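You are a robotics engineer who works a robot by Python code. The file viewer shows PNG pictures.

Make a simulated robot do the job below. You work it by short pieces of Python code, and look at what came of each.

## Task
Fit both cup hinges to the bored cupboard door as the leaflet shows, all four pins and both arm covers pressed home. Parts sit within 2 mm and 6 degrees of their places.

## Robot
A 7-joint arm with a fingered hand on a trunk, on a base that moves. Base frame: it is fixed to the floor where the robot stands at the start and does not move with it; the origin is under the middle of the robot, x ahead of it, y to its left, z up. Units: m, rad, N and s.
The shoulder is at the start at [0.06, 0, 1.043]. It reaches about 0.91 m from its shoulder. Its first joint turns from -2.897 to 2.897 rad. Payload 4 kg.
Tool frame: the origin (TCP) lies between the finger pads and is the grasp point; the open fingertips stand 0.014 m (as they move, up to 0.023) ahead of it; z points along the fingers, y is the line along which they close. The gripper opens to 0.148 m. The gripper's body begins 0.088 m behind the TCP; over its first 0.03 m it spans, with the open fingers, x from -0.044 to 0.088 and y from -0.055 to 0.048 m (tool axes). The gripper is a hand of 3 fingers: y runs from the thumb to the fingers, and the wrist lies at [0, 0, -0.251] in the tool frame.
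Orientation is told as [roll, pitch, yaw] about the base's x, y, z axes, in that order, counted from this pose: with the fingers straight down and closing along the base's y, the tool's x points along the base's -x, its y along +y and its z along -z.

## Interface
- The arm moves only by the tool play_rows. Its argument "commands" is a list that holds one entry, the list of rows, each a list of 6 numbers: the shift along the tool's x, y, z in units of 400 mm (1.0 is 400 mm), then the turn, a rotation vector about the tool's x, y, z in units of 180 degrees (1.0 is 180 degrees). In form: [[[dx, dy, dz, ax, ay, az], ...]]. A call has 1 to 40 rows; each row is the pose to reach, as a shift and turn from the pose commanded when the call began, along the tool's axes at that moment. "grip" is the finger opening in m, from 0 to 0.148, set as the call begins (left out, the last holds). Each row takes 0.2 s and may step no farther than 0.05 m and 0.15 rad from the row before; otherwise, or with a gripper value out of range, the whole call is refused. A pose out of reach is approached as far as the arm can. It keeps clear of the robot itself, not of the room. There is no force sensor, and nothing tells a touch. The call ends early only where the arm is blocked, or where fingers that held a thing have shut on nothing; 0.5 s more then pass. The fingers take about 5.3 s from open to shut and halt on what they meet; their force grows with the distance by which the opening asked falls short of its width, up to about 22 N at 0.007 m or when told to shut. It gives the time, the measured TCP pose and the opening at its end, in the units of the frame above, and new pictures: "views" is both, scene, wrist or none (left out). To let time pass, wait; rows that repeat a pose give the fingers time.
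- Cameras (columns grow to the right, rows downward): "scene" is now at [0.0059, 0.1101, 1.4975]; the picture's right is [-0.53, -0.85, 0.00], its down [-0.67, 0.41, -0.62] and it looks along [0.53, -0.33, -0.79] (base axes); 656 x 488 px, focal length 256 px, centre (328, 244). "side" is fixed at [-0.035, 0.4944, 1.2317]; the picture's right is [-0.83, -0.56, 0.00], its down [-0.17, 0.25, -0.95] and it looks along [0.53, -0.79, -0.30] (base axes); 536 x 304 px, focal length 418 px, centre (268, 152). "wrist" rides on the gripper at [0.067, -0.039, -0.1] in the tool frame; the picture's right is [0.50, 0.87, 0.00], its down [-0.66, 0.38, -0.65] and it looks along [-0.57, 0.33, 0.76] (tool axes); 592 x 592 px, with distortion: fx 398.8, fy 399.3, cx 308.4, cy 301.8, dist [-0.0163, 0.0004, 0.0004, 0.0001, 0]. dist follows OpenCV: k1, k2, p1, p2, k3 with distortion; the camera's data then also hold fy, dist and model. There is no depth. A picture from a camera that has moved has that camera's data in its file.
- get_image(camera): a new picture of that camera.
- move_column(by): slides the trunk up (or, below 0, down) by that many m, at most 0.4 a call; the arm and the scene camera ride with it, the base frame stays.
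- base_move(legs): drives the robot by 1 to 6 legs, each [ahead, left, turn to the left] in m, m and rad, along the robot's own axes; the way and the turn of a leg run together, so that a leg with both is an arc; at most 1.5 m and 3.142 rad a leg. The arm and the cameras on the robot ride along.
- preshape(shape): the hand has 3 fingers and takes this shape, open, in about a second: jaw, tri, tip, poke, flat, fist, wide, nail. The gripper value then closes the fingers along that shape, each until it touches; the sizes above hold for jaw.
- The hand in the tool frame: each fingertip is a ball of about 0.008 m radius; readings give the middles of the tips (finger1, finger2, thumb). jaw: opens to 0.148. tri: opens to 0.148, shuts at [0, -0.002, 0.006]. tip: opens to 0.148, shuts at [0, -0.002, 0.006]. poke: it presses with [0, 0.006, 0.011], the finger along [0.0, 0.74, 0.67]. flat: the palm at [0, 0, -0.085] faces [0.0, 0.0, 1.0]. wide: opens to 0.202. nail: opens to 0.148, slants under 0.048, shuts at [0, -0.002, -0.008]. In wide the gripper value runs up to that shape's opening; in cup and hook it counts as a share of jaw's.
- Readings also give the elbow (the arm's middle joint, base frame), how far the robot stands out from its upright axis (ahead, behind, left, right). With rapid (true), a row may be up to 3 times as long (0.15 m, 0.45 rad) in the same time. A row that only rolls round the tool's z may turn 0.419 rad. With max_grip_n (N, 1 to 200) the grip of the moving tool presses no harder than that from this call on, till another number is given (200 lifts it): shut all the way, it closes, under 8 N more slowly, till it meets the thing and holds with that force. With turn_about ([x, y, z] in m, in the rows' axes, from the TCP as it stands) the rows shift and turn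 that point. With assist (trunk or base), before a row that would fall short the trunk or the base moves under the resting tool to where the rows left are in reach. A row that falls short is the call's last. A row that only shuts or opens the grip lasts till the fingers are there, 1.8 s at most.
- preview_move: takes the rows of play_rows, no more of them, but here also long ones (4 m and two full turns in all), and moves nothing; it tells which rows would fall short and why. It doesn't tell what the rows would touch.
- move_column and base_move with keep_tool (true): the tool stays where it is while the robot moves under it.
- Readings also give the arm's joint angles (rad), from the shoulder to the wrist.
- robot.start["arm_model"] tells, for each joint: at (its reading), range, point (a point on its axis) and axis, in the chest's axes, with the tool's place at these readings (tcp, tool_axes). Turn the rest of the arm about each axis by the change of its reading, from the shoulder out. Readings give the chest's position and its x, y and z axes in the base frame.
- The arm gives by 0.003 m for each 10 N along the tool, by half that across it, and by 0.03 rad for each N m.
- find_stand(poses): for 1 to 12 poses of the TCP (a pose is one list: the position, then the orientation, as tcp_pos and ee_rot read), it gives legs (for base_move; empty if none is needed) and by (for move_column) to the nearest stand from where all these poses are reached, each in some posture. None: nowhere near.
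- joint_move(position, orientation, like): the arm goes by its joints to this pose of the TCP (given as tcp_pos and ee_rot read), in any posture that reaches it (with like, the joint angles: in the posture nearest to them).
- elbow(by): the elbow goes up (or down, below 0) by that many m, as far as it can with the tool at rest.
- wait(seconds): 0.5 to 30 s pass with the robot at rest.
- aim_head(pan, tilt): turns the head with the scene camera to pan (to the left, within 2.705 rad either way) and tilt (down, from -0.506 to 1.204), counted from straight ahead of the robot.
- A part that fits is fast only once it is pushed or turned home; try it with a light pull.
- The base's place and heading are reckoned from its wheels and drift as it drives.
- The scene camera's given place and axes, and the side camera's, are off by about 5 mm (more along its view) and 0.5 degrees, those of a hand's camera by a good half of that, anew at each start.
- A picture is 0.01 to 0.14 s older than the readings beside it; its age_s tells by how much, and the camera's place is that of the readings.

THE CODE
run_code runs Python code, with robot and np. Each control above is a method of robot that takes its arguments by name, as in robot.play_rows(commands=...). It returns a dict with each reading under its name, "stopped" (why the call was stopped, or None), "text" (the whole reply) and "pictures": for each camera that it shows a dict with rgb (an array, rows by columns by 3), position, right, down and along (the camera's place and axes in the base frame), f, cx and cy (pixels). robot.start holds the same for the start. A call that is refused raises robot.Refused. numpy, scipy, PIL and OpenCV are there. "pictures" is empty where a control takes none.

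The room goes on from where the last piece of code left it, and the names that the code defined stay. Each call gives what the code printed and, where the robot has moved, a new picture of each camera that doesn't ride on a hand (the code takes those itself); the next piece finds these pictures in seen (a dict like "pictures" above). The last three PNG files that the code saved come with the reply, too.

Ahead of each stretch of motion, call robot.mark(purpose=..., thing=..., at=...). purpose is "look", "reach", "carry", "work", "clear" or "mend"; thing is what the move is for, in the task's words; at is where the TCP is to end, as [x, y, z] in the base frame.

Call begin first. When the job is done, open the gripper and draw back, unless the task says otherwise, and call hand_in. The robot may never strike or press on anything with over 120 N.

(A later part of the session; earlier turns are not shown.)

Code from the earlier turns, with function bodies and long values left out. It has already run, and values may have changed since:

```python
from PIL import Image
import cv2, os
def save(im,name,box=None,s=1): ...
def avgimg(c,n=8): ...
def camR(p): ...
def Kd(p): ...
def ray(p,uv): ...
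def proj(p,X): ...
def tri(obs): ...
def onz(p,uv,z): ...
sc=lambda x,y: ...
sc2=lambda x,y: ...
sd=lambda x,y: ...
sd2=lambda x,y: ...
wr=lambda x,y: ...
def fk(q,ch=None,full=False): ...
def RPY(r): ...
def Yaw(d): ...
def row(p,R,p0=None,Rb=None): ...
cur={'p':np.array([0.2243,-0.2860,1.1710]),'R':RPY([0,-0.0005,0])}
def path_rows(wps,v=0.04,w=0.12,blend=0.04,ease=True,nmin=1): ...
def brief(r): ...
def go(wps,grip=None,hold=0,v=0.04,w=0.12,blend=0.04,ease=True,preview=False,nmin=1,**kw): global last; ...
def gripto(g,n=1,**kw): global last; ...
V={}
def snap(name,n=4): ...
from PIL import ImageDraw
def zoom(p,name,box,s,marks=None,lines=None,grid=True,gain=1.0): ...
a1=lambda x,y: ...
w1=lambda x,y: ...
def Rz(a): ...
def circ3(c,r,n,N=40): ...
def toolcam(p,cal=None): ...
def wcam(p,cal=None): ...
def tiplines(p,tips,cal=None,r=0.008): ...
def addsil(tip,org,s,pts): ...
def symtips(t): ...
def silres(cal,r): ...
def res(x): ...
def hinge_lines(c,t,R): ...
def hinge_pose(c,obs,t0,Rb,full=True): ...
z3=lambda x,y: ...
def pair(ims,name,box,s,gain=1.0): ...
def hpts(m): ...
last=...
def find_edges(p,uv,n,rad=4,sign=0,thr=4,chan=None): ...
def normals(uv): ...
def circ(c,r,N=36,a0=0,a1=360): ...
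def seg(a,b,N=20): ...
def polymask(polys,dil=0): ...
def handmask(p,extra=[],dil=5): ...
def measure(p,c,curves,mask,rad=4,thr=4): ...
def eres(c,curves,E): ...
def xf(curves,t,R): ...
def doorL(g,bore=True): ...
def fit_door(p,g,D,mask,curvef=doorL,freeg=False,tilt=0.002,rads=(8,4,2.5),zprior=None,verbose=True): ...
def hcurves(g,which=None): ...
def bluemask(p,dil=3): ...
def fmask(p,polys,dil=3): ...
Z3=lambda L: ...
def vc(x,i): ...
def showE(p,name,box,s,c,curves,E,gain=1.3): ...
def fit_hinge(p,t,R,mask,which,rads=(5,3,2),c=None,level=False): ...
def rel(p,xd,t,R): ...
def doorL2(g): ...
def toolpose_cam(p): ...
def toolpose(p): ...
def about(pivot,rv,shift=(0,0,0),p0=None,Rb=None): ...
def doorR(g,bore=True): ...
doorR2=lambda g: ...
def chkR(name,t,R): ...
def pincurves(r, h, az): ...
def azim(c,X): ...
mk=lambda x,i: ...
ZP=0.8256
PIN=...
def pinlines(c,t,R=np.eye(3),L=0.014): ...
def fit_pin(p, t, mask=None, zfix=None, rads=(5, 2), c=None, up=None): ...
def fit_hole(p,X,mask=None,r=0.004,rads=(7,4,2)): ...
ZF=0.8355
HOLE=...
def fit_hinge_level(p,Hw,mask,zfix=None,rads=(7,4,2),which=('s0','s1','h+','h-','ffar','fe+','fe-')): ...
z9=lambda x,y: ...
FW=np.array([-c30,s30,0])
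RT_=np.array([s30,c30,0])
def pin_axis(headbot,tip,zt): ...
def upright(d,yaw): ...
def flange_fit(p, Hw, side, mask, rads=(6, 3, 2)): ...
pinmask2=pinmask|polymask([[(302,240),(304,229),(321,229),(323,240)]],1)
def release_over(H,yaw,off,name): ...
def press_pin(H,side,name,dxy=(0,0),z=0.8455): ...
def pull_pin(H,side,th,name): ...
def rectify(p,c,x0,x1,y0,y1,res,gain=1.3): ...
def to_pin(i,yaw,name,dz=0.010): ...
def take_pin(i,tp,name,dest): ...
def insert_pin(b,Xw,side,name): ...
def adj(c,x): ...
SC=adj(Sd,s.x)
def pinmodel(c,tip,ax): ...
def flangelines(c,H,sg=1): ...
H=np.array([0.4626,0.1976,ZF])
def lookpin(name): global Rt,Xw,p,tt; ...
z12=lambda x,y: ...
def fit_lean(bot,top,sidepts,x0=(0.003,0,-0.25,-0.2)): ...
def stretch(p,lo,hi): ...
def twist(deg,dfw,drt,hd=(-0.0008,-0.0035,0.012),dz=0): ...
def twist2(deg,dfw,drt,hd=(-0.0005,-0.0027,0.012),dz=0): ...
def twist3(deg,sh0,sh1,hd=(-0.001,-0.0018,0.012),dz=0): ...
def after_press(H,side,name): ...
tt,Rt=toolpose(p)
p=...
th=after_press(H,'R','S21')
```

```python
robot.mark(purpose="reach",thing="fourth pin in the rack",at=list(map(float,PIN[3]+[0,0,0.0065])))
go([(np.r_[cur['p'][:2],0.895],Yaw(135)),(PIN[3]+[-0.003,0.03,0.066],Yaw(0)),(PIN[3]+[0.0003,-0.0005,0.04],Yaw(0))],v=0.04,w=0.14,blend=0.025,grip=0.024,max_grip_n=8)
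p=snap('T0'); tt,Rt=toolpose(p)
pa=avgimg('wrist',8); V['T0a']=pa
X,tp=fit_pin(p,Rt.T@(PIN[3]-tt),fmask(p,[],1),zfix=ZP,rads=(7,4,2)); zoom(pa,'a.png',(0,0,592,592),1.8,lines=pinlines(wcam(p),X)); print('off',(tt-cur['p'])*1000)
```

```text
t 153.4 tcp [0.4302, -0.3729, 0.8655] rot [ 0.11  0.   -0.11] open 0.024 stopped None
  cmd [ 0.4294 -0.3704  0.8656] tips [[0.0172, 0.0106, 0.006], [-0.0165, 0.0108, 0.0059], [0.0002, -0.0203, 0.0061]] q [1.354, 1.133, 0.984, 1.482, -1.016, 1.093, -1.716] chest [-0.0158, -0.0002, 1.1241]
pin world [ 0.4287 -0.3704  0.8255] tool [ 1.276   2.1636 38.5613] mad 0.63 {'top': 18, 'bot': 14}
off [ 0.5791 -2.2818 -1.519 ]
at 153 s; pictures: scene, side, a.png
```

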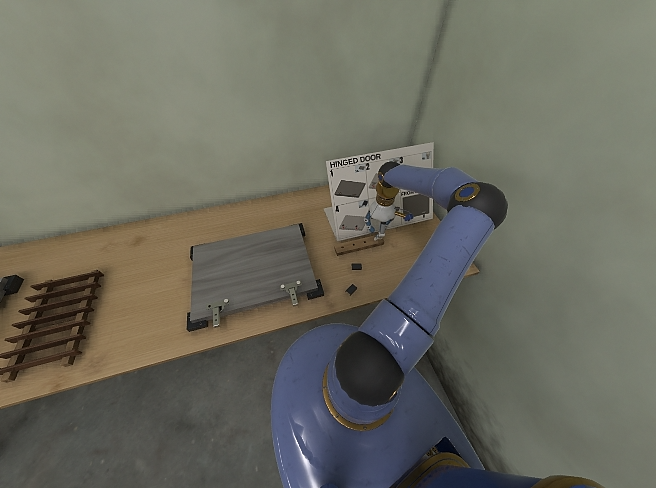

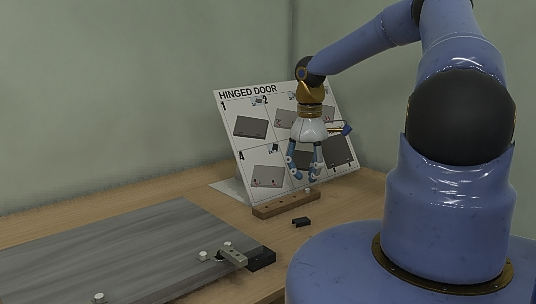

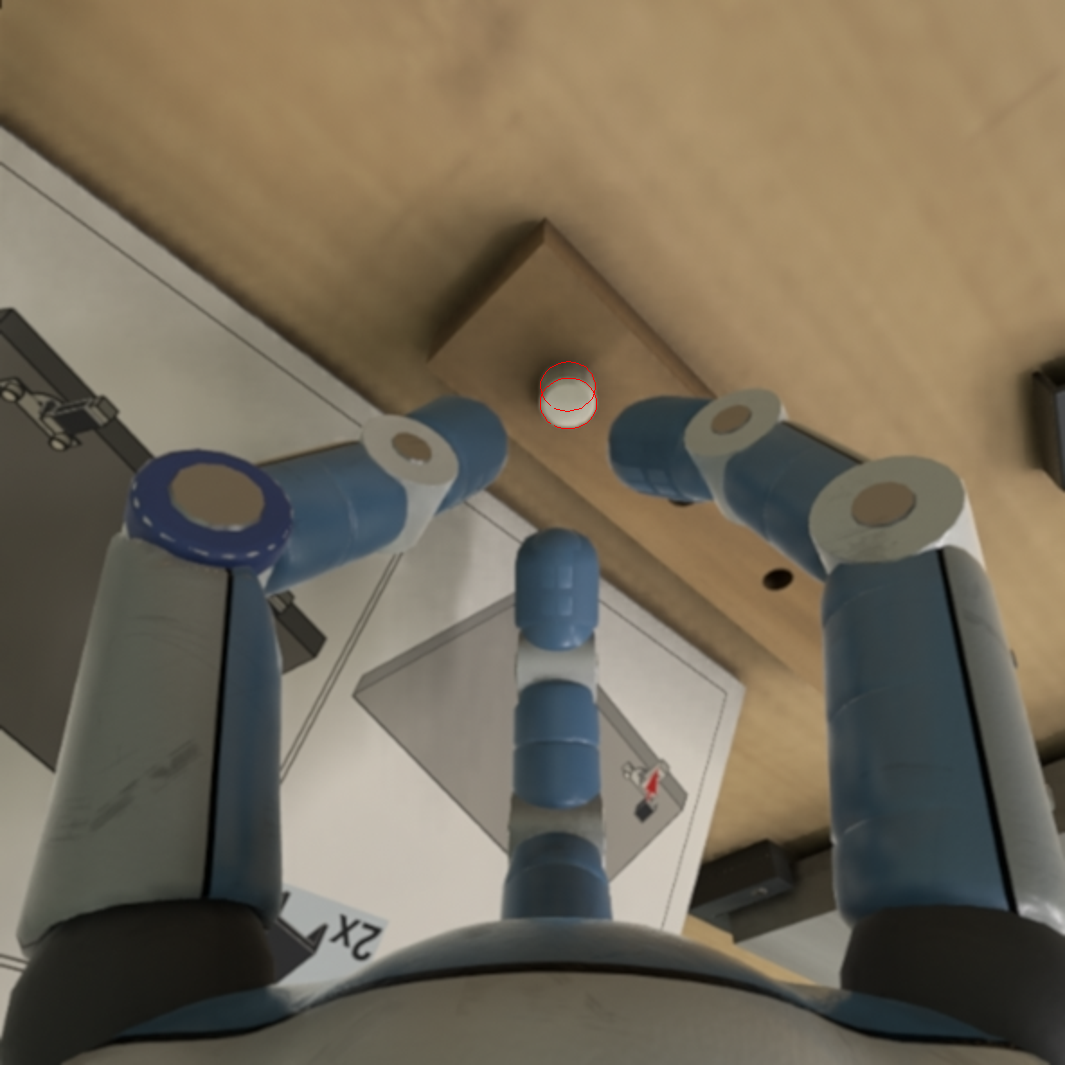

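```python
pa=avgimg('wrist',16); V['T0a']=pa
A=rectify(pa,wcam(p),0.198,0.242,0.022,0.060,0.00004,gain=1.9); Image.fromarray(A).save('a.png')
zoom(pa,'b.png',(0,195,80,265),13,gain=1.9)
A=rectify(pa,wcam(p),0.12,0.28,0.0,0.13,0.00016,gain=1.6); Image.fromarray(A).save('c.png')
```

```text
at 153 s; pictures: a.png, b.png, c.png
```

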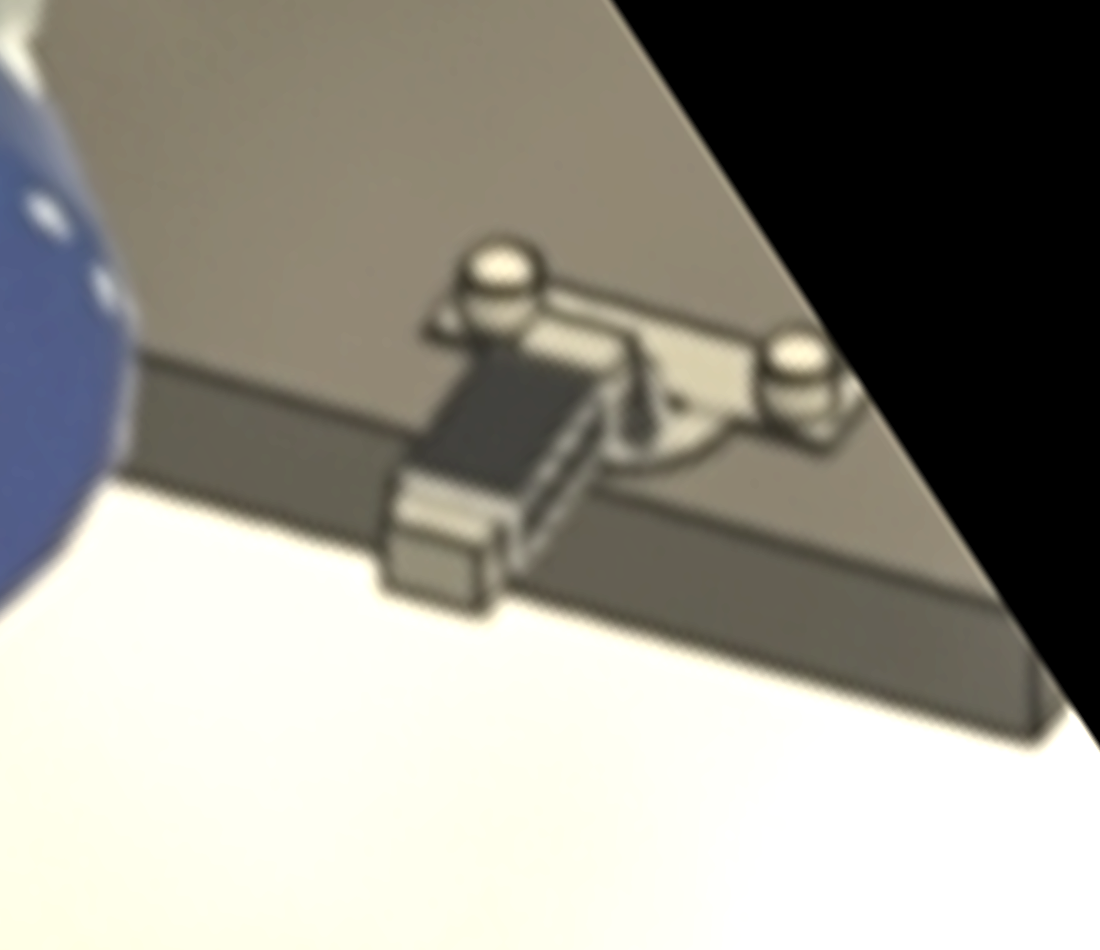

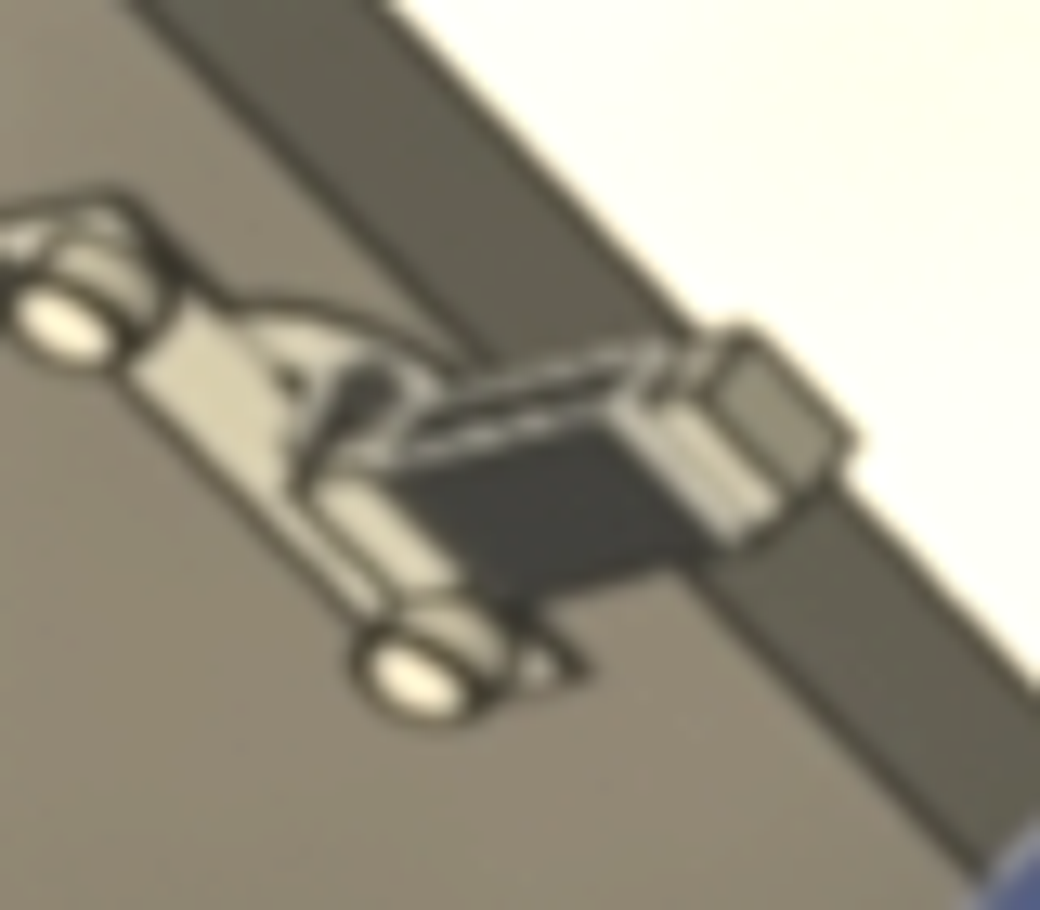

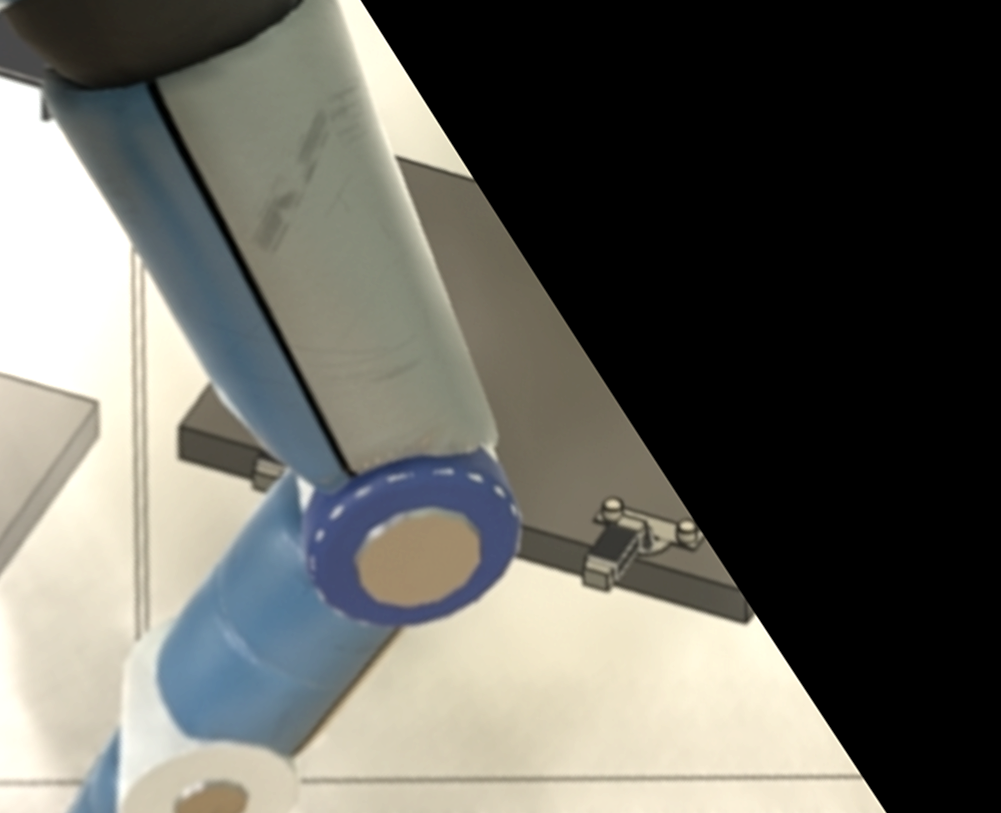

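```python
A=rectify(pa,wcam(p),0.198,0.242,0.022,0.060,0.00004,gain=1.5)
eu=np.array([-2.675,3.69]);ev=np.array([5.73,1.77]);o=np.array([590,324.])-14.5*eu
U,Vv=np.meshgrid(np.arange(0,100,0.1),np.arange(-25,25,0.1))
xy=(o+U[...,None]*eu+Vv[...,None]*ev).astype(np.float32)
B=cv2.remap(A,xy[...,0],xy[...,1],cv2.INTER_LINEAR)
I=Image.fromarray(B);d=ImageDraw.Draw(I)
for u in range(0,100,10): d.line([u*10,0,u*10,12],fill=(255,0,0)); d.text((u*10+2,12),str(u),fill=(255,0,0))
for v in range(-20,25,5): d.line([0,250+v*10,12,250+v*10],fill=(255,0,0)); d.text((14,245+v*10),str(v),fill=(255,0,0))
I.save('a.png')
g=B.astype(float).mean(2)
def plot(ys,name,x0,dx):
    I=Image.new('RGB',(1000,500),'white');d=ImageDraw.Draw(I); n=len(ys[0])
    for k in range(0,n,int(2/dx)):
        d.line([k*1000/n,0,k*1000/n,500],fill=(220,220,220)); d.text((k*1000/n,0),'%d'%round(x0+k*dx),fill=0)
    for y,c in zip(ys,['red','blue','green']): d.line([(k*1000/n,500-2*y[k]) for k in range(n)],fill=c)
    I.save(name)
plot([g[220:290].mean(0)],'b.png',0,0.1)
plot([g[:,380:540].mean(1),g[:,170:210].mean(1),g[:,660:690].mean(1)],'c.png',-25,0.1)
```

```text
at 153 s; pictures: a.png, b.png, c.png
```

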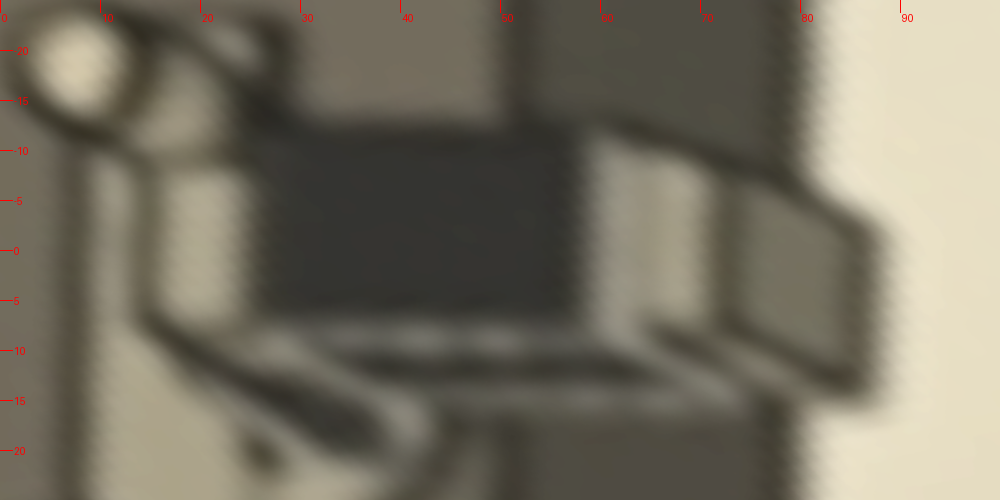

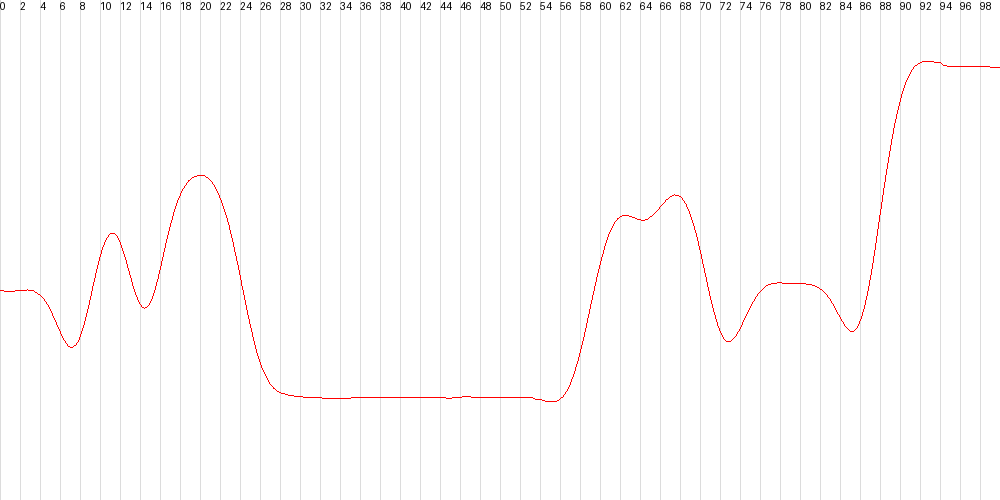

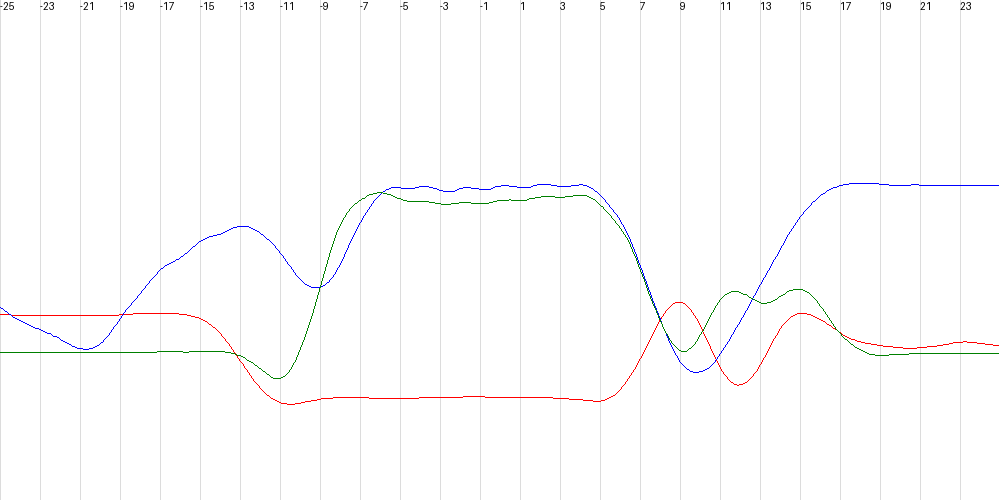

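```python
go([(cur['p']+cur['R']@np.array([0.6*(tp[0]+0.0001),0.6*(tp[1]-0.0004),tp[2]-0.0100]),cur['R'])],v=0.012,ease=False)
p=snap('T1'); tt,Rt=toolpose(p)
X,tp=fit_pin(p,Rt.T@(PIN[3]-tt),fmask(p,[],1),zfix=ZP,rads=(7,4,2)); zoom(p,'a.png',(190,170,430,390),4.5,lines=pinlines(wcam(p),X)); print('off',(tt-cur['p'])*1000)
V['T1a']=avgimg('wrist',8)
```

```text
t 154.5 tcp [0.4294, -0.3708, 0.8377] rot [ 0.11  0.   -0.11] open 0.024 stopped None
  cmd [ 0.4286 -0.3693  0.837 ] tips [[0.0172, 0.0106, 0.006], [-0.0165, 0.0108, 0.0059], [0.0002, -0.0203, 0.0061]] q [1.346, 1.176, 0.962, 1.487, -1.056, 1.056, -1.693] chest [-0.0157, -0.0012, 1.1218]
pin world [ 0.4291 -0.371   0.8256] tool [ 0.2112 -0.1526 11.9903] mad 0.62 {'top': 18, 'bot': 14}
off [ 0.7307 -1.5818  0.5692]
at 154 s; pictures: scene, side, a.png
```

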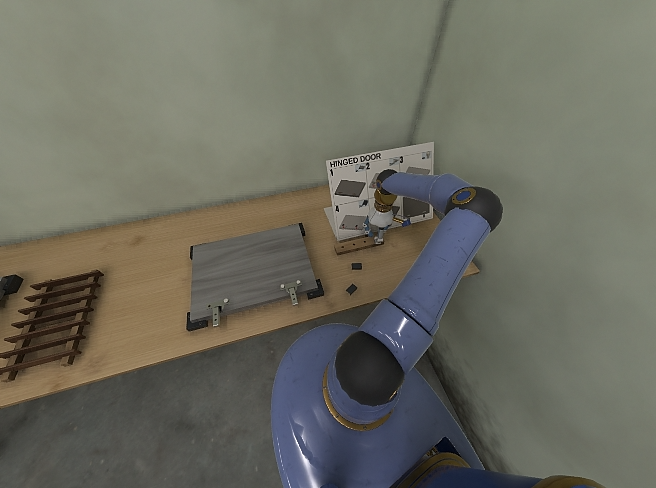

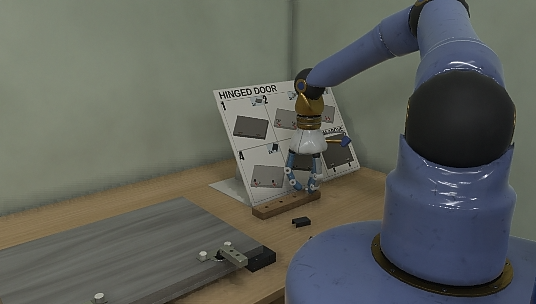

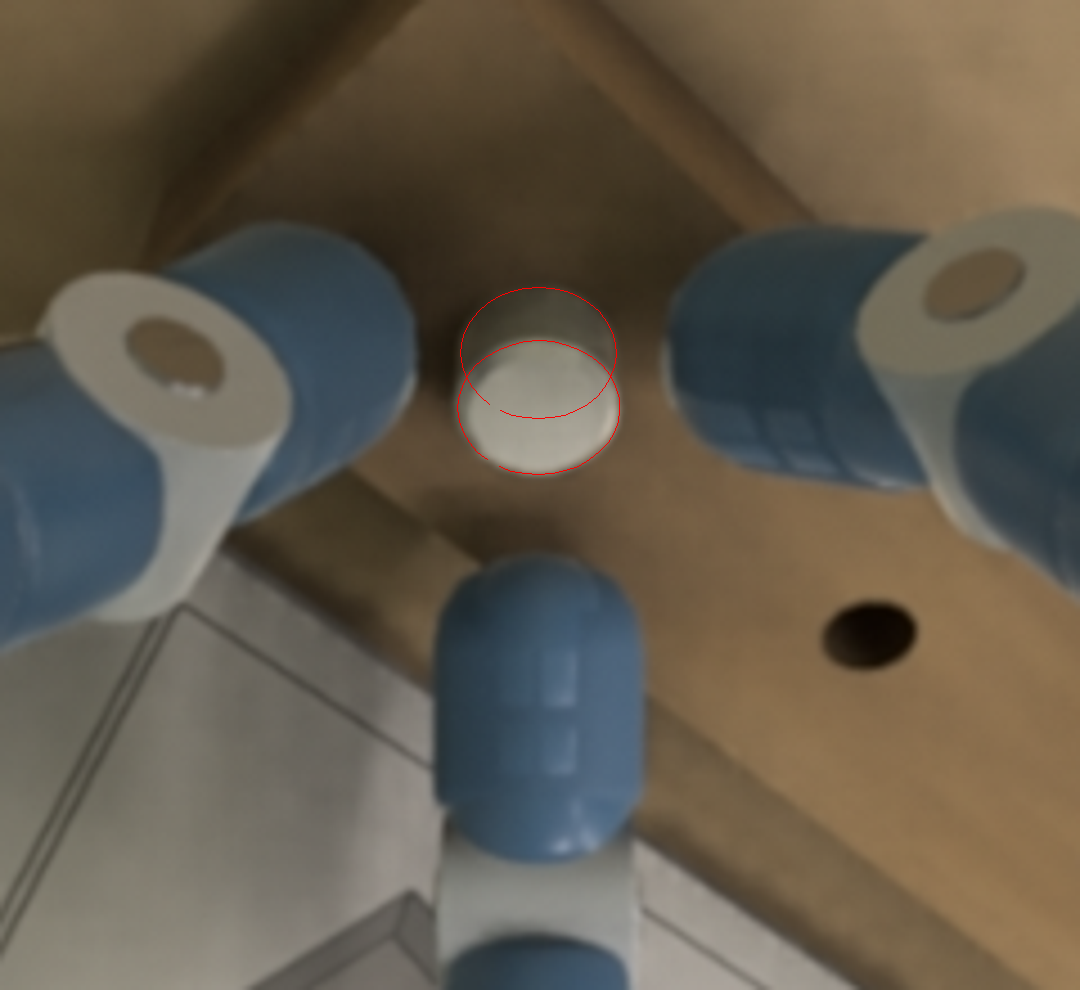

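```python
go([(cur['p']+cur['R']@np.array([0.8*(tp[0]-0.0001),0.8*(tp[1]-0.0003),tp[2]-0.0063]),cur['R'])],ease=False)
p=snap('T2'); X,tp=fit_pin(p,np.array([0,0,0.007]),fmask(p,[],1),zfix=ZP,rads=(7,4,2))
zoom(p,'a.png',(190,170,430,390),4.5,lines=pinlines(wcam(p),X))
tt,Rt=toolpose(p); print('off',(tt-cur['p'])*1000)
print([k for k in V])
```

```text
t 155.1 tcp [0.4295, -0.3734, 0.8319] rot [ 0.11  0.   -0.11] open 0.0241 stopped None
  cmd [ 0.4285 -0.3697  0.8313] tips [[0.0172, 0.0106, 0.006], [-0.0173, 0.0087, 0.0058], [0.0002, -0.0203, 0.0061]] q [1.342, 1.185, 0.956, 1.482, -1.059, 1.049, -1.696] chest [-0.0157, -0.0011, 1.1218]
pin world [ 0.4294 -0.3704  0.8256] tool [0.4546 1.2351 6.9151] mad 0.42 {'top': 18, 'bot': 14}
off [ 1.3651 -1.9935  1.1532]
['A1', 'A2', 'A3', 'A4', 'A5', 'A6', 'A7', 'A8', 'A9', 'A10', 'A11', 'A12', 'A13', 'L1', 'L2', 'L3', 'L4', 'L5', 'L6', 'R1', 'B1', 'B2', 'B3', 'R2', 'R3', 'R4', 'R5', 'R6', 'R6b', 'R7', 'P1', 'P2', 'P3', 'P4', 'P5', 'P6', 'P7', 'P8', 'P9', 'P10', 'P11', 'P12', 'P13', 'P14', 'Q1', 'Q1b', 'Q1c', 'Q2', 'Q3', 'Q4', 'Q5', 'Q6', 'Q7', 'Q8', 'Q8b', 'Q9', 'Q9b', 'S1', 'S1b', 'S1c', 'S2', 'S2m', 'S2n', 'S3', 'S4', 'S5', 'S6', 'S7', 'S8', 'S9', 'S10', 'S11', 'S12', 'S13', 'S14', 'S15', 'S16', 'S17', 'S18', 'S19', 'S20', 'S21', 'S21b', 'S22', 'S22b', 'T0', 'T0a', 'T1', 'T1a', 'T2']
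at 155 s; pictures: scene, side, a.png
```

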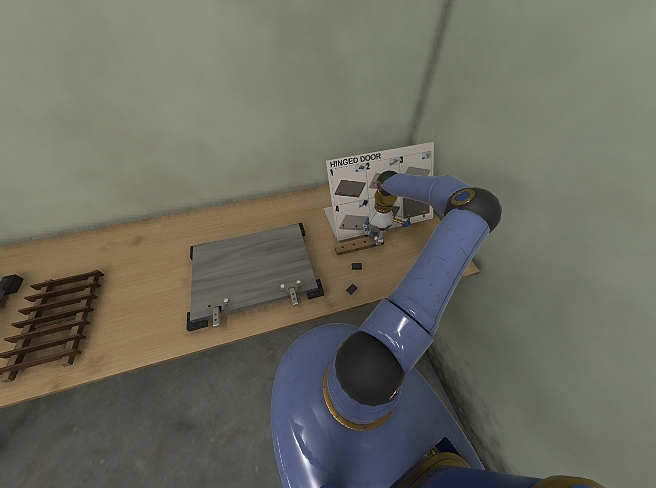

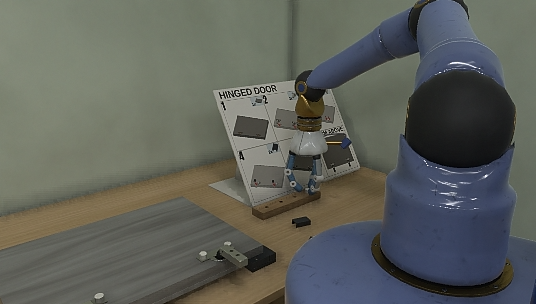

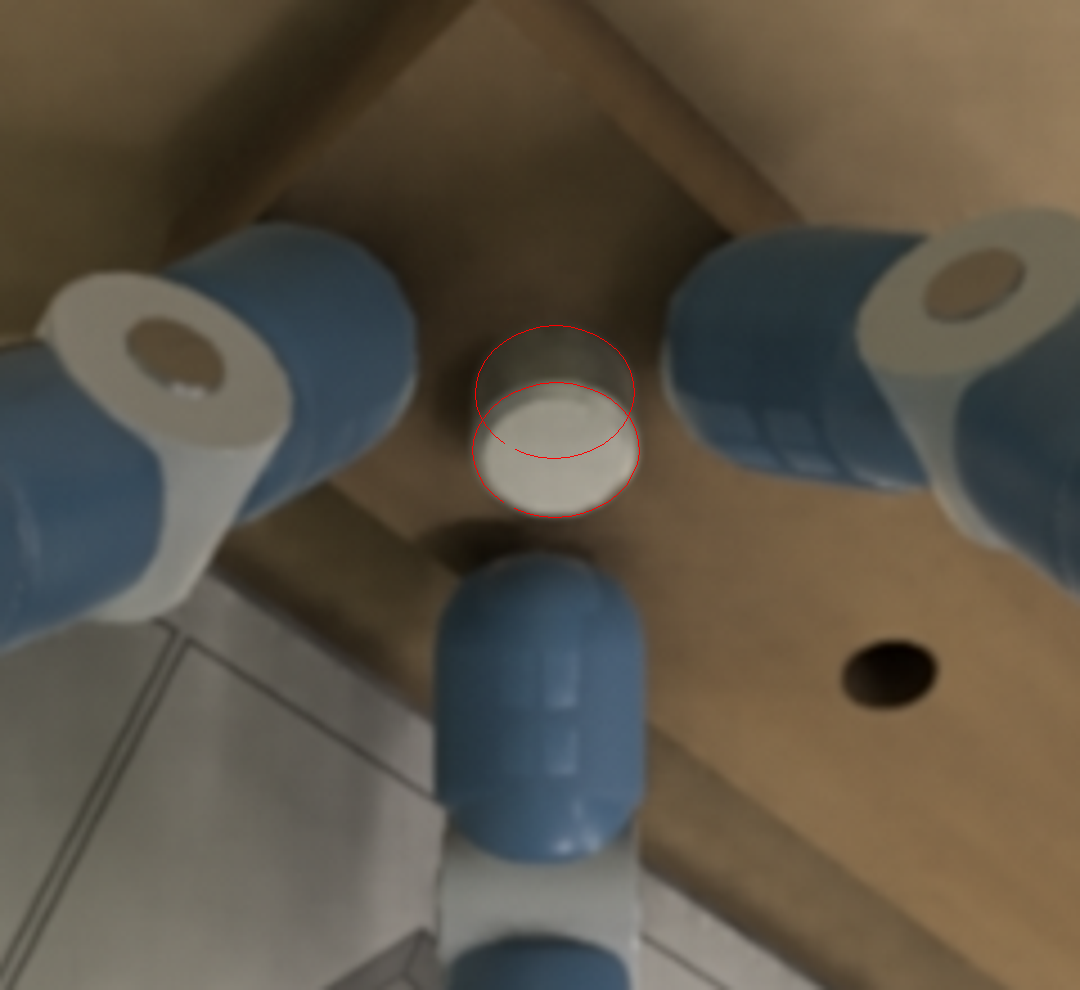

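```python
go([(cur['p']+cur['R']@np.array([0.0004,0.0009,0.0006]),cur['R'])],ease=False)
p=snap('T3'); X,tp=fit_pin(p,np.array([0,0,0.007]),fmask(p,[],1),zfix=ZP,rads=(7,4,2))
zoom(p,'a.png',(190,170,430,390),4.5,lines=pinlines(wcam(p),X))
if np.hypot(tp[0],tp[1]-0.0003)<0.0009 and tp[2]<0.0069:
    gripto(0.0,3,max_grip_n=8)
    p=snap('T4'); zoom(p,'b.png',(250,190,370,310),9,gain=1.6)
```

```text
t 155.5 tcp [0.4271, -0.3722, 0.8318] rot [ 0.   -0.06 -0.11] open 0.0249 stopped None
  cmd [ 0.4281 -0.3688  0.8307] tips [[0.0172, 0.0106, 0.006], [-0.0173, 0.0097, 0.0063], [0.0002, -0.0203, 0.0061]] q [1.344, 1.183, 0.955, 1.487, -1.061, 1.045, -1.693] chest [-0.0157, -0.0012, 1.1218]
pin world [ 0.4291 -0.3706  0.8256] tool [-0.3643  0.7838  6.6131] mad 0.32 {'top': 18, 'bot': 14}
t 157.1 tcp [0.4275, -0.3716, 0.832] rot [ 0.11  0.   -0.11] open 0.0115 stopped None
  cmd [ 0.4281 -0.3688  0.8307] tips [[0.0105, 0.0061, 0.0055], [-0.0104, 0.0064, 0.0052], [0.0003, -0.012, 0.0053]] q [1.344, 1.183, 0.955, 1.487, -1.061, 1.045, -1.691] chest [-0.0158, -0.0011, 1.1218]
at 157 s; pictures: scene, side, a.png, b.png
```

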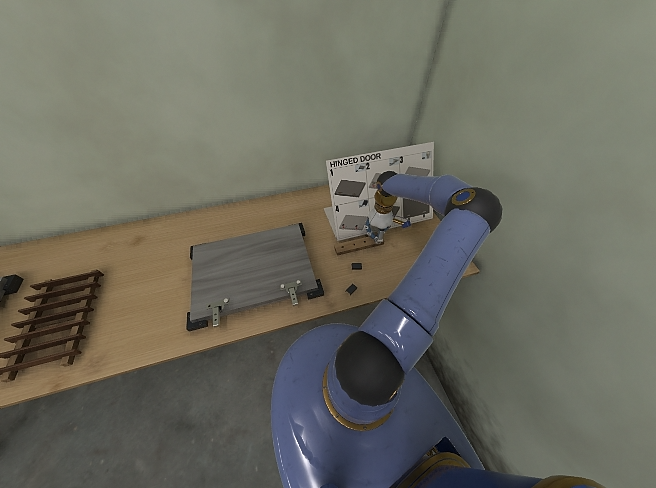

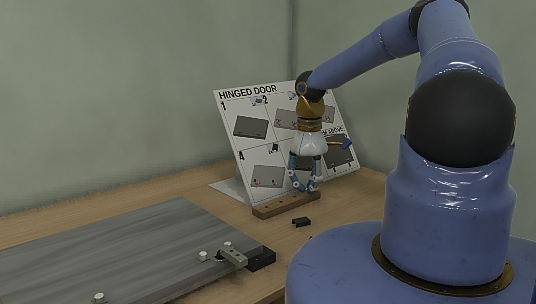

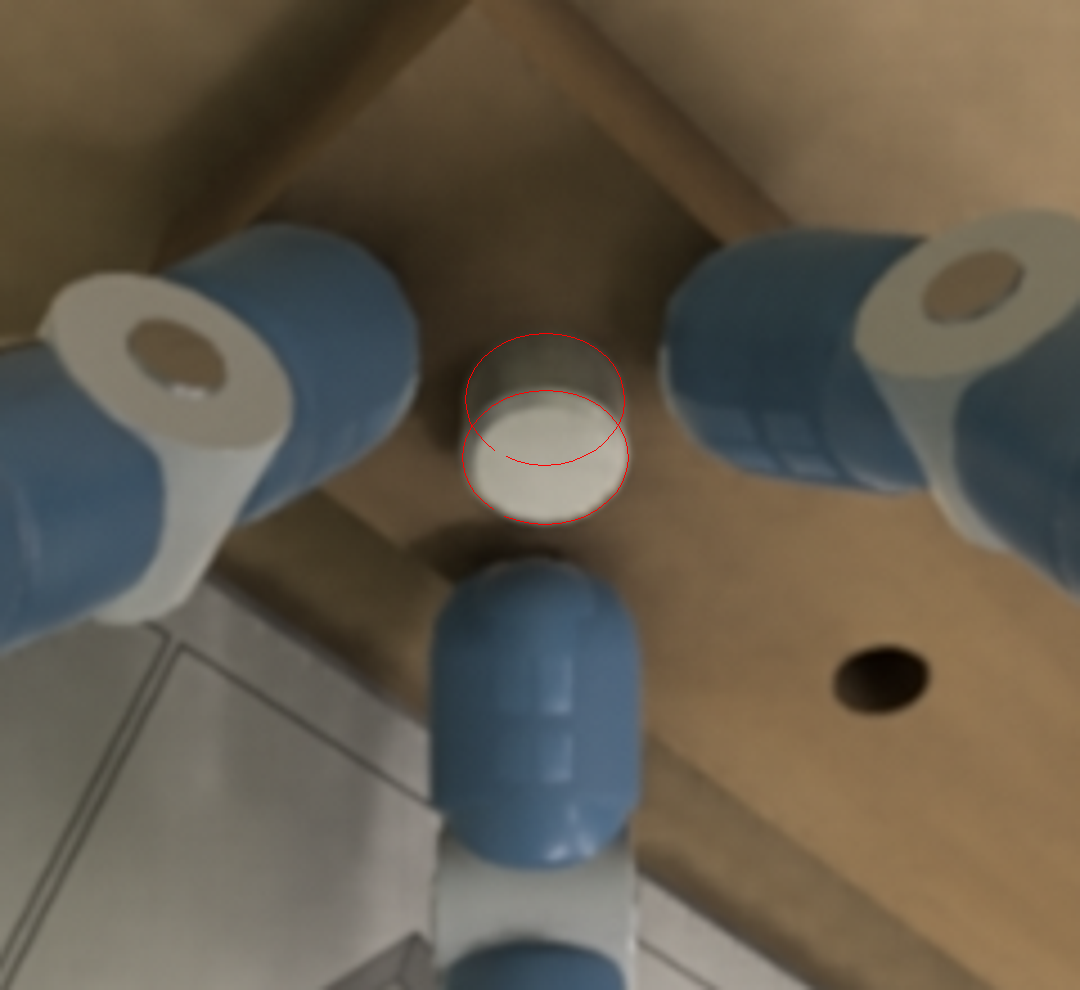

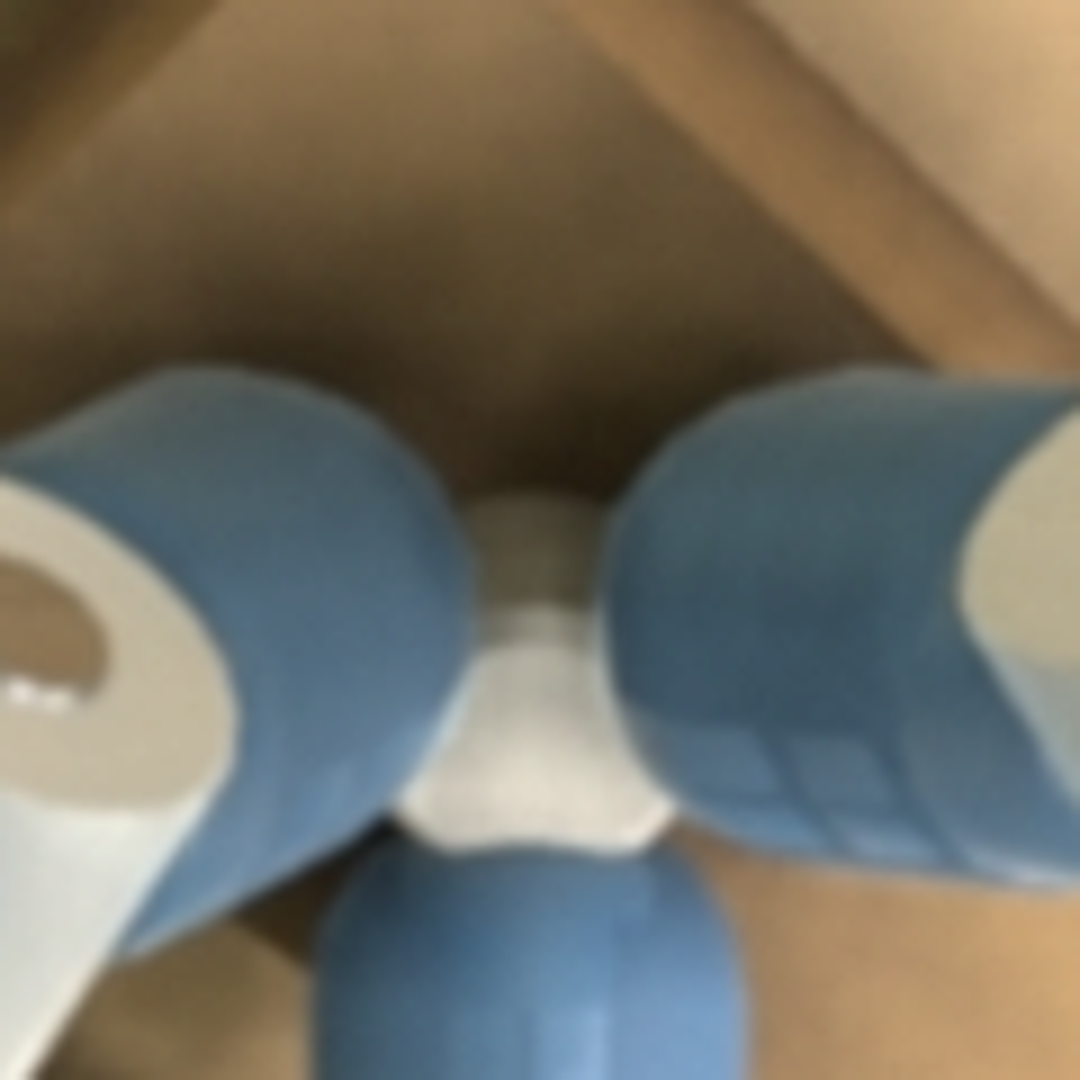

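```python
robot.mark(purpose="carry",thing="fourth pin to its hole in the left hinge",at=list(map(float,HOLE['LL']+[0,0,0.019])))
go([(cur['p']+[0,0,0.031],cur['R'])],v=0.006)
p=snap('T5'); fit_hole(p,PIN[3]-[0,0,0.008],r=0.0044); zoom(p,'b.png',(250,190,370,310),9,gain=1.4)
ps=avgimg('side',8); uv=proj(SC,toolpose(p)[0])[0]; zoom(ps,'a.png',(int(uv[0])-20,int(uv[1])-12,int(uv[0])+20,int(uv[1])+26),24,gain=1.5)
print(HOLE)
```

```text
t 158.8 tcp [0.4276, -0.3698, 0.8627] rot [ 0.11  0.   -0.11] open 0.0115 stopped None
  cmd [ 0.4281 -0.3688  0.8617] tips [[0.0105, 0.0061, 0.0055], [-0.0103, 0.0047, 0.0058], [0.0003, -0.012, 0.0053]] q [1.358, 1.127, 0.983, 1.499, -1.018, 1.084, -1.705] chest [-0.0158, -0.0011, 1.1218]
hole world [ 0.4293 -0.3708  0.8176] r 4.42 tool [-0.997  -1.2592 45.0256] mad 0.15 28
{'RL': array([0.4167, 0.0253, 0.8355]), 'RR': array([ 0.403 , -0.0249,  0.8355]), 'LL': array([0.4767, 0.2462, 0.8355]), 'LR': array([0.463 , 0.196 , 0.8355])}
at 159 s; pictures: scene, side, b.png, a.png
```

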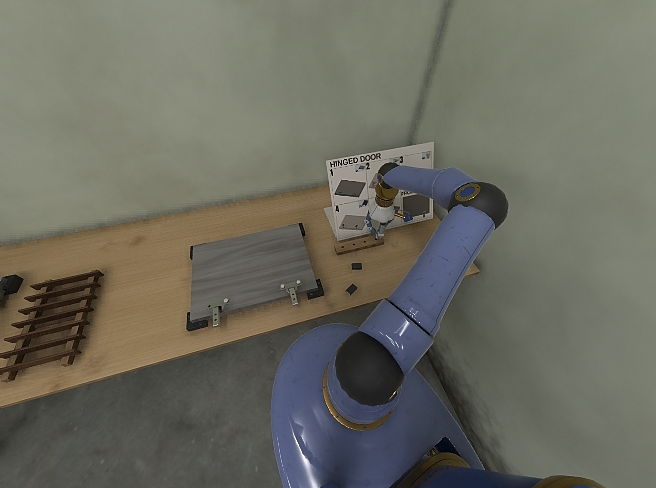

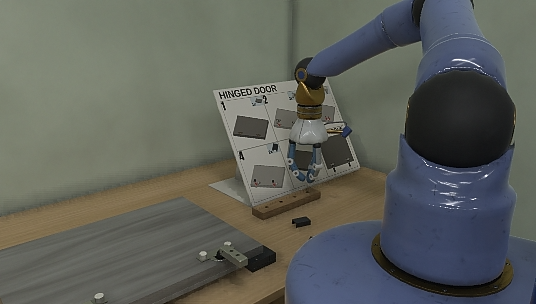

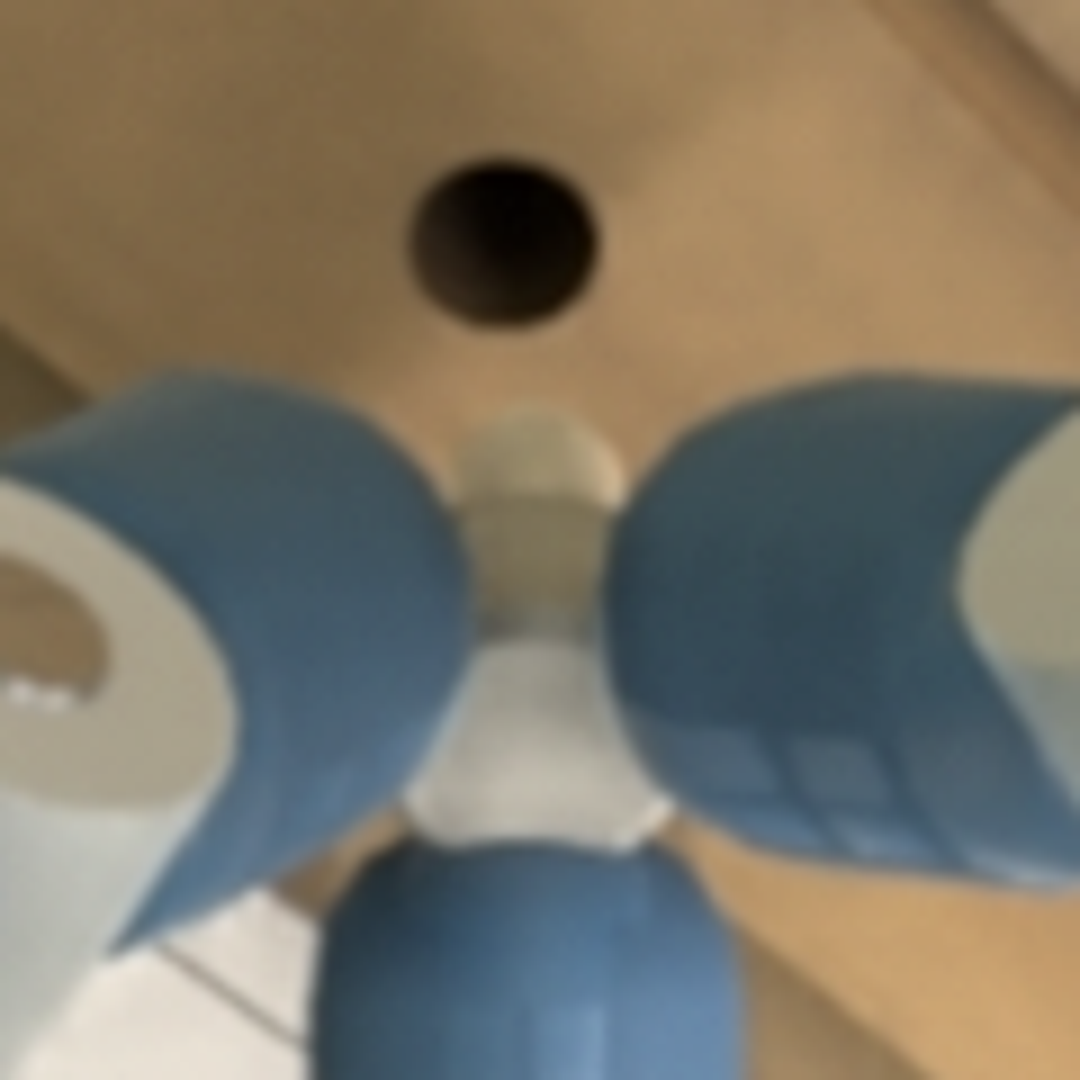

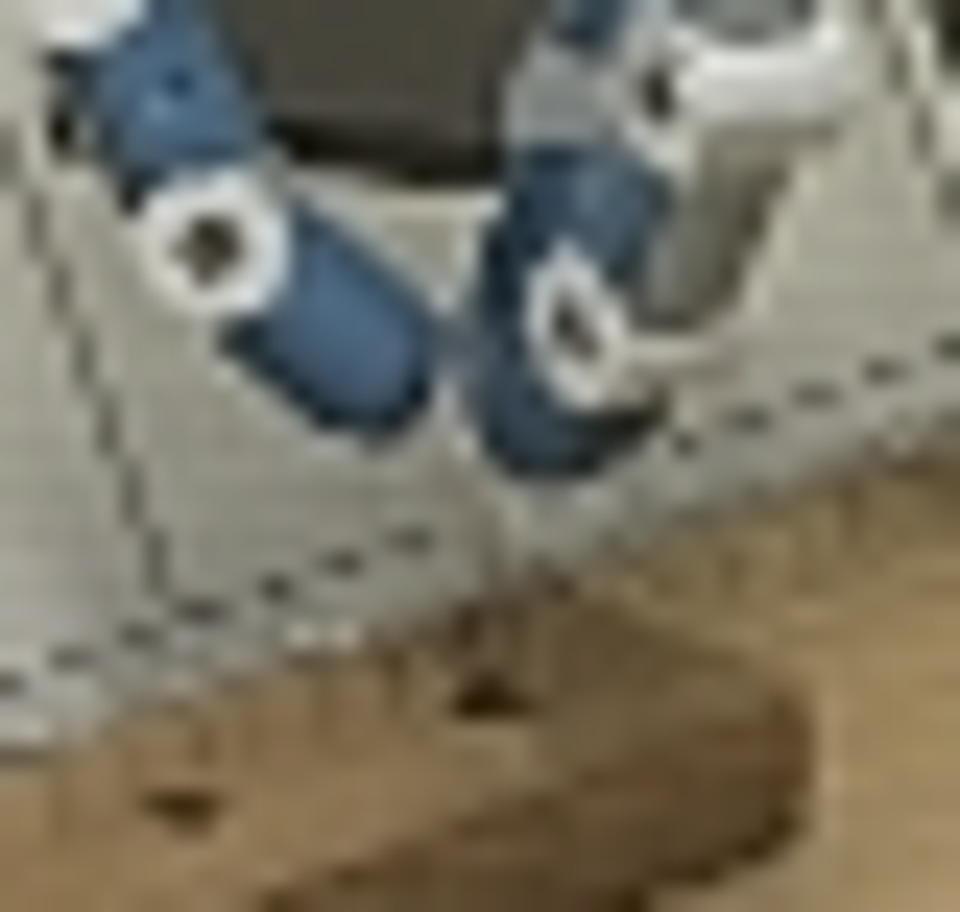

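```python
H=np.array([0.4755,0.2475,ZF])
b,d=pin_axis((538,493),(538,404),0.0065)
go([(cur['p']+[0.002,0.03,0.04],Yaw(0)),(H+[-0.002,-0.02,0.07],Yaw(0)),(H+[-0.0003,-0.0003,0.0335],Yaw(0))],v=0.035,blend=0.025)
p=snap('T6'); Xw,L=flange_fit(p,H,'L',pinmask2); tt,Rt=toolpose(p); e=Rt.T@(Xw-tt); print('hole FW,RT,z',np.array([e@FW,e@RT_,e[2]])*1000,'off',(tt-cur['p'])*1000)
tipT=FW*0.0005+[0,0,0.0266]
zoom(p,'a.png',(250,190,370,310),9,gain=1.2,lines=L+pinmodel(wcam(p),tt+Rt@tipT,-Rt[:,2]))
zoom(p,'b.png',(275,200,345,270),15,gain=1.2)
```

```text
head bottom [-0.8355  0.4445 14.5   ] tip [-0.7106  0.4179 28.5   ] lean right/forward deg [ 0.1612 -0.497 ]
t 163.4 tcp [0.471, 0.2479, 0.869] rot [ 0.    0.   -0.11] open 0.0115 stopped None
  cmd [0.4752 0.2472 0.869 ] tips [[0.0105, 0.0061, 0.0055], [-0.0103, 0.0047, 0.0058], [0.0003, -0.012, 0.0053]] q [0.131, 1.044, 0.986, 1.686, -1.014, 1.011, -0.342] chest [-0.0145, 0.0001, 1.1236]
hole [0.4764 0.2475] {'e': 0, 'f': 25, 'n': 5, 'h': 2} tool [-5.2465 -0.8608 32.4517]
hole FW,RT,z [ 4.1132 -3.3687 32.4517] off [-3.9463  1.1372 -1.0356]
at 163 s; pictures: scene, side, a.png, b.png
```

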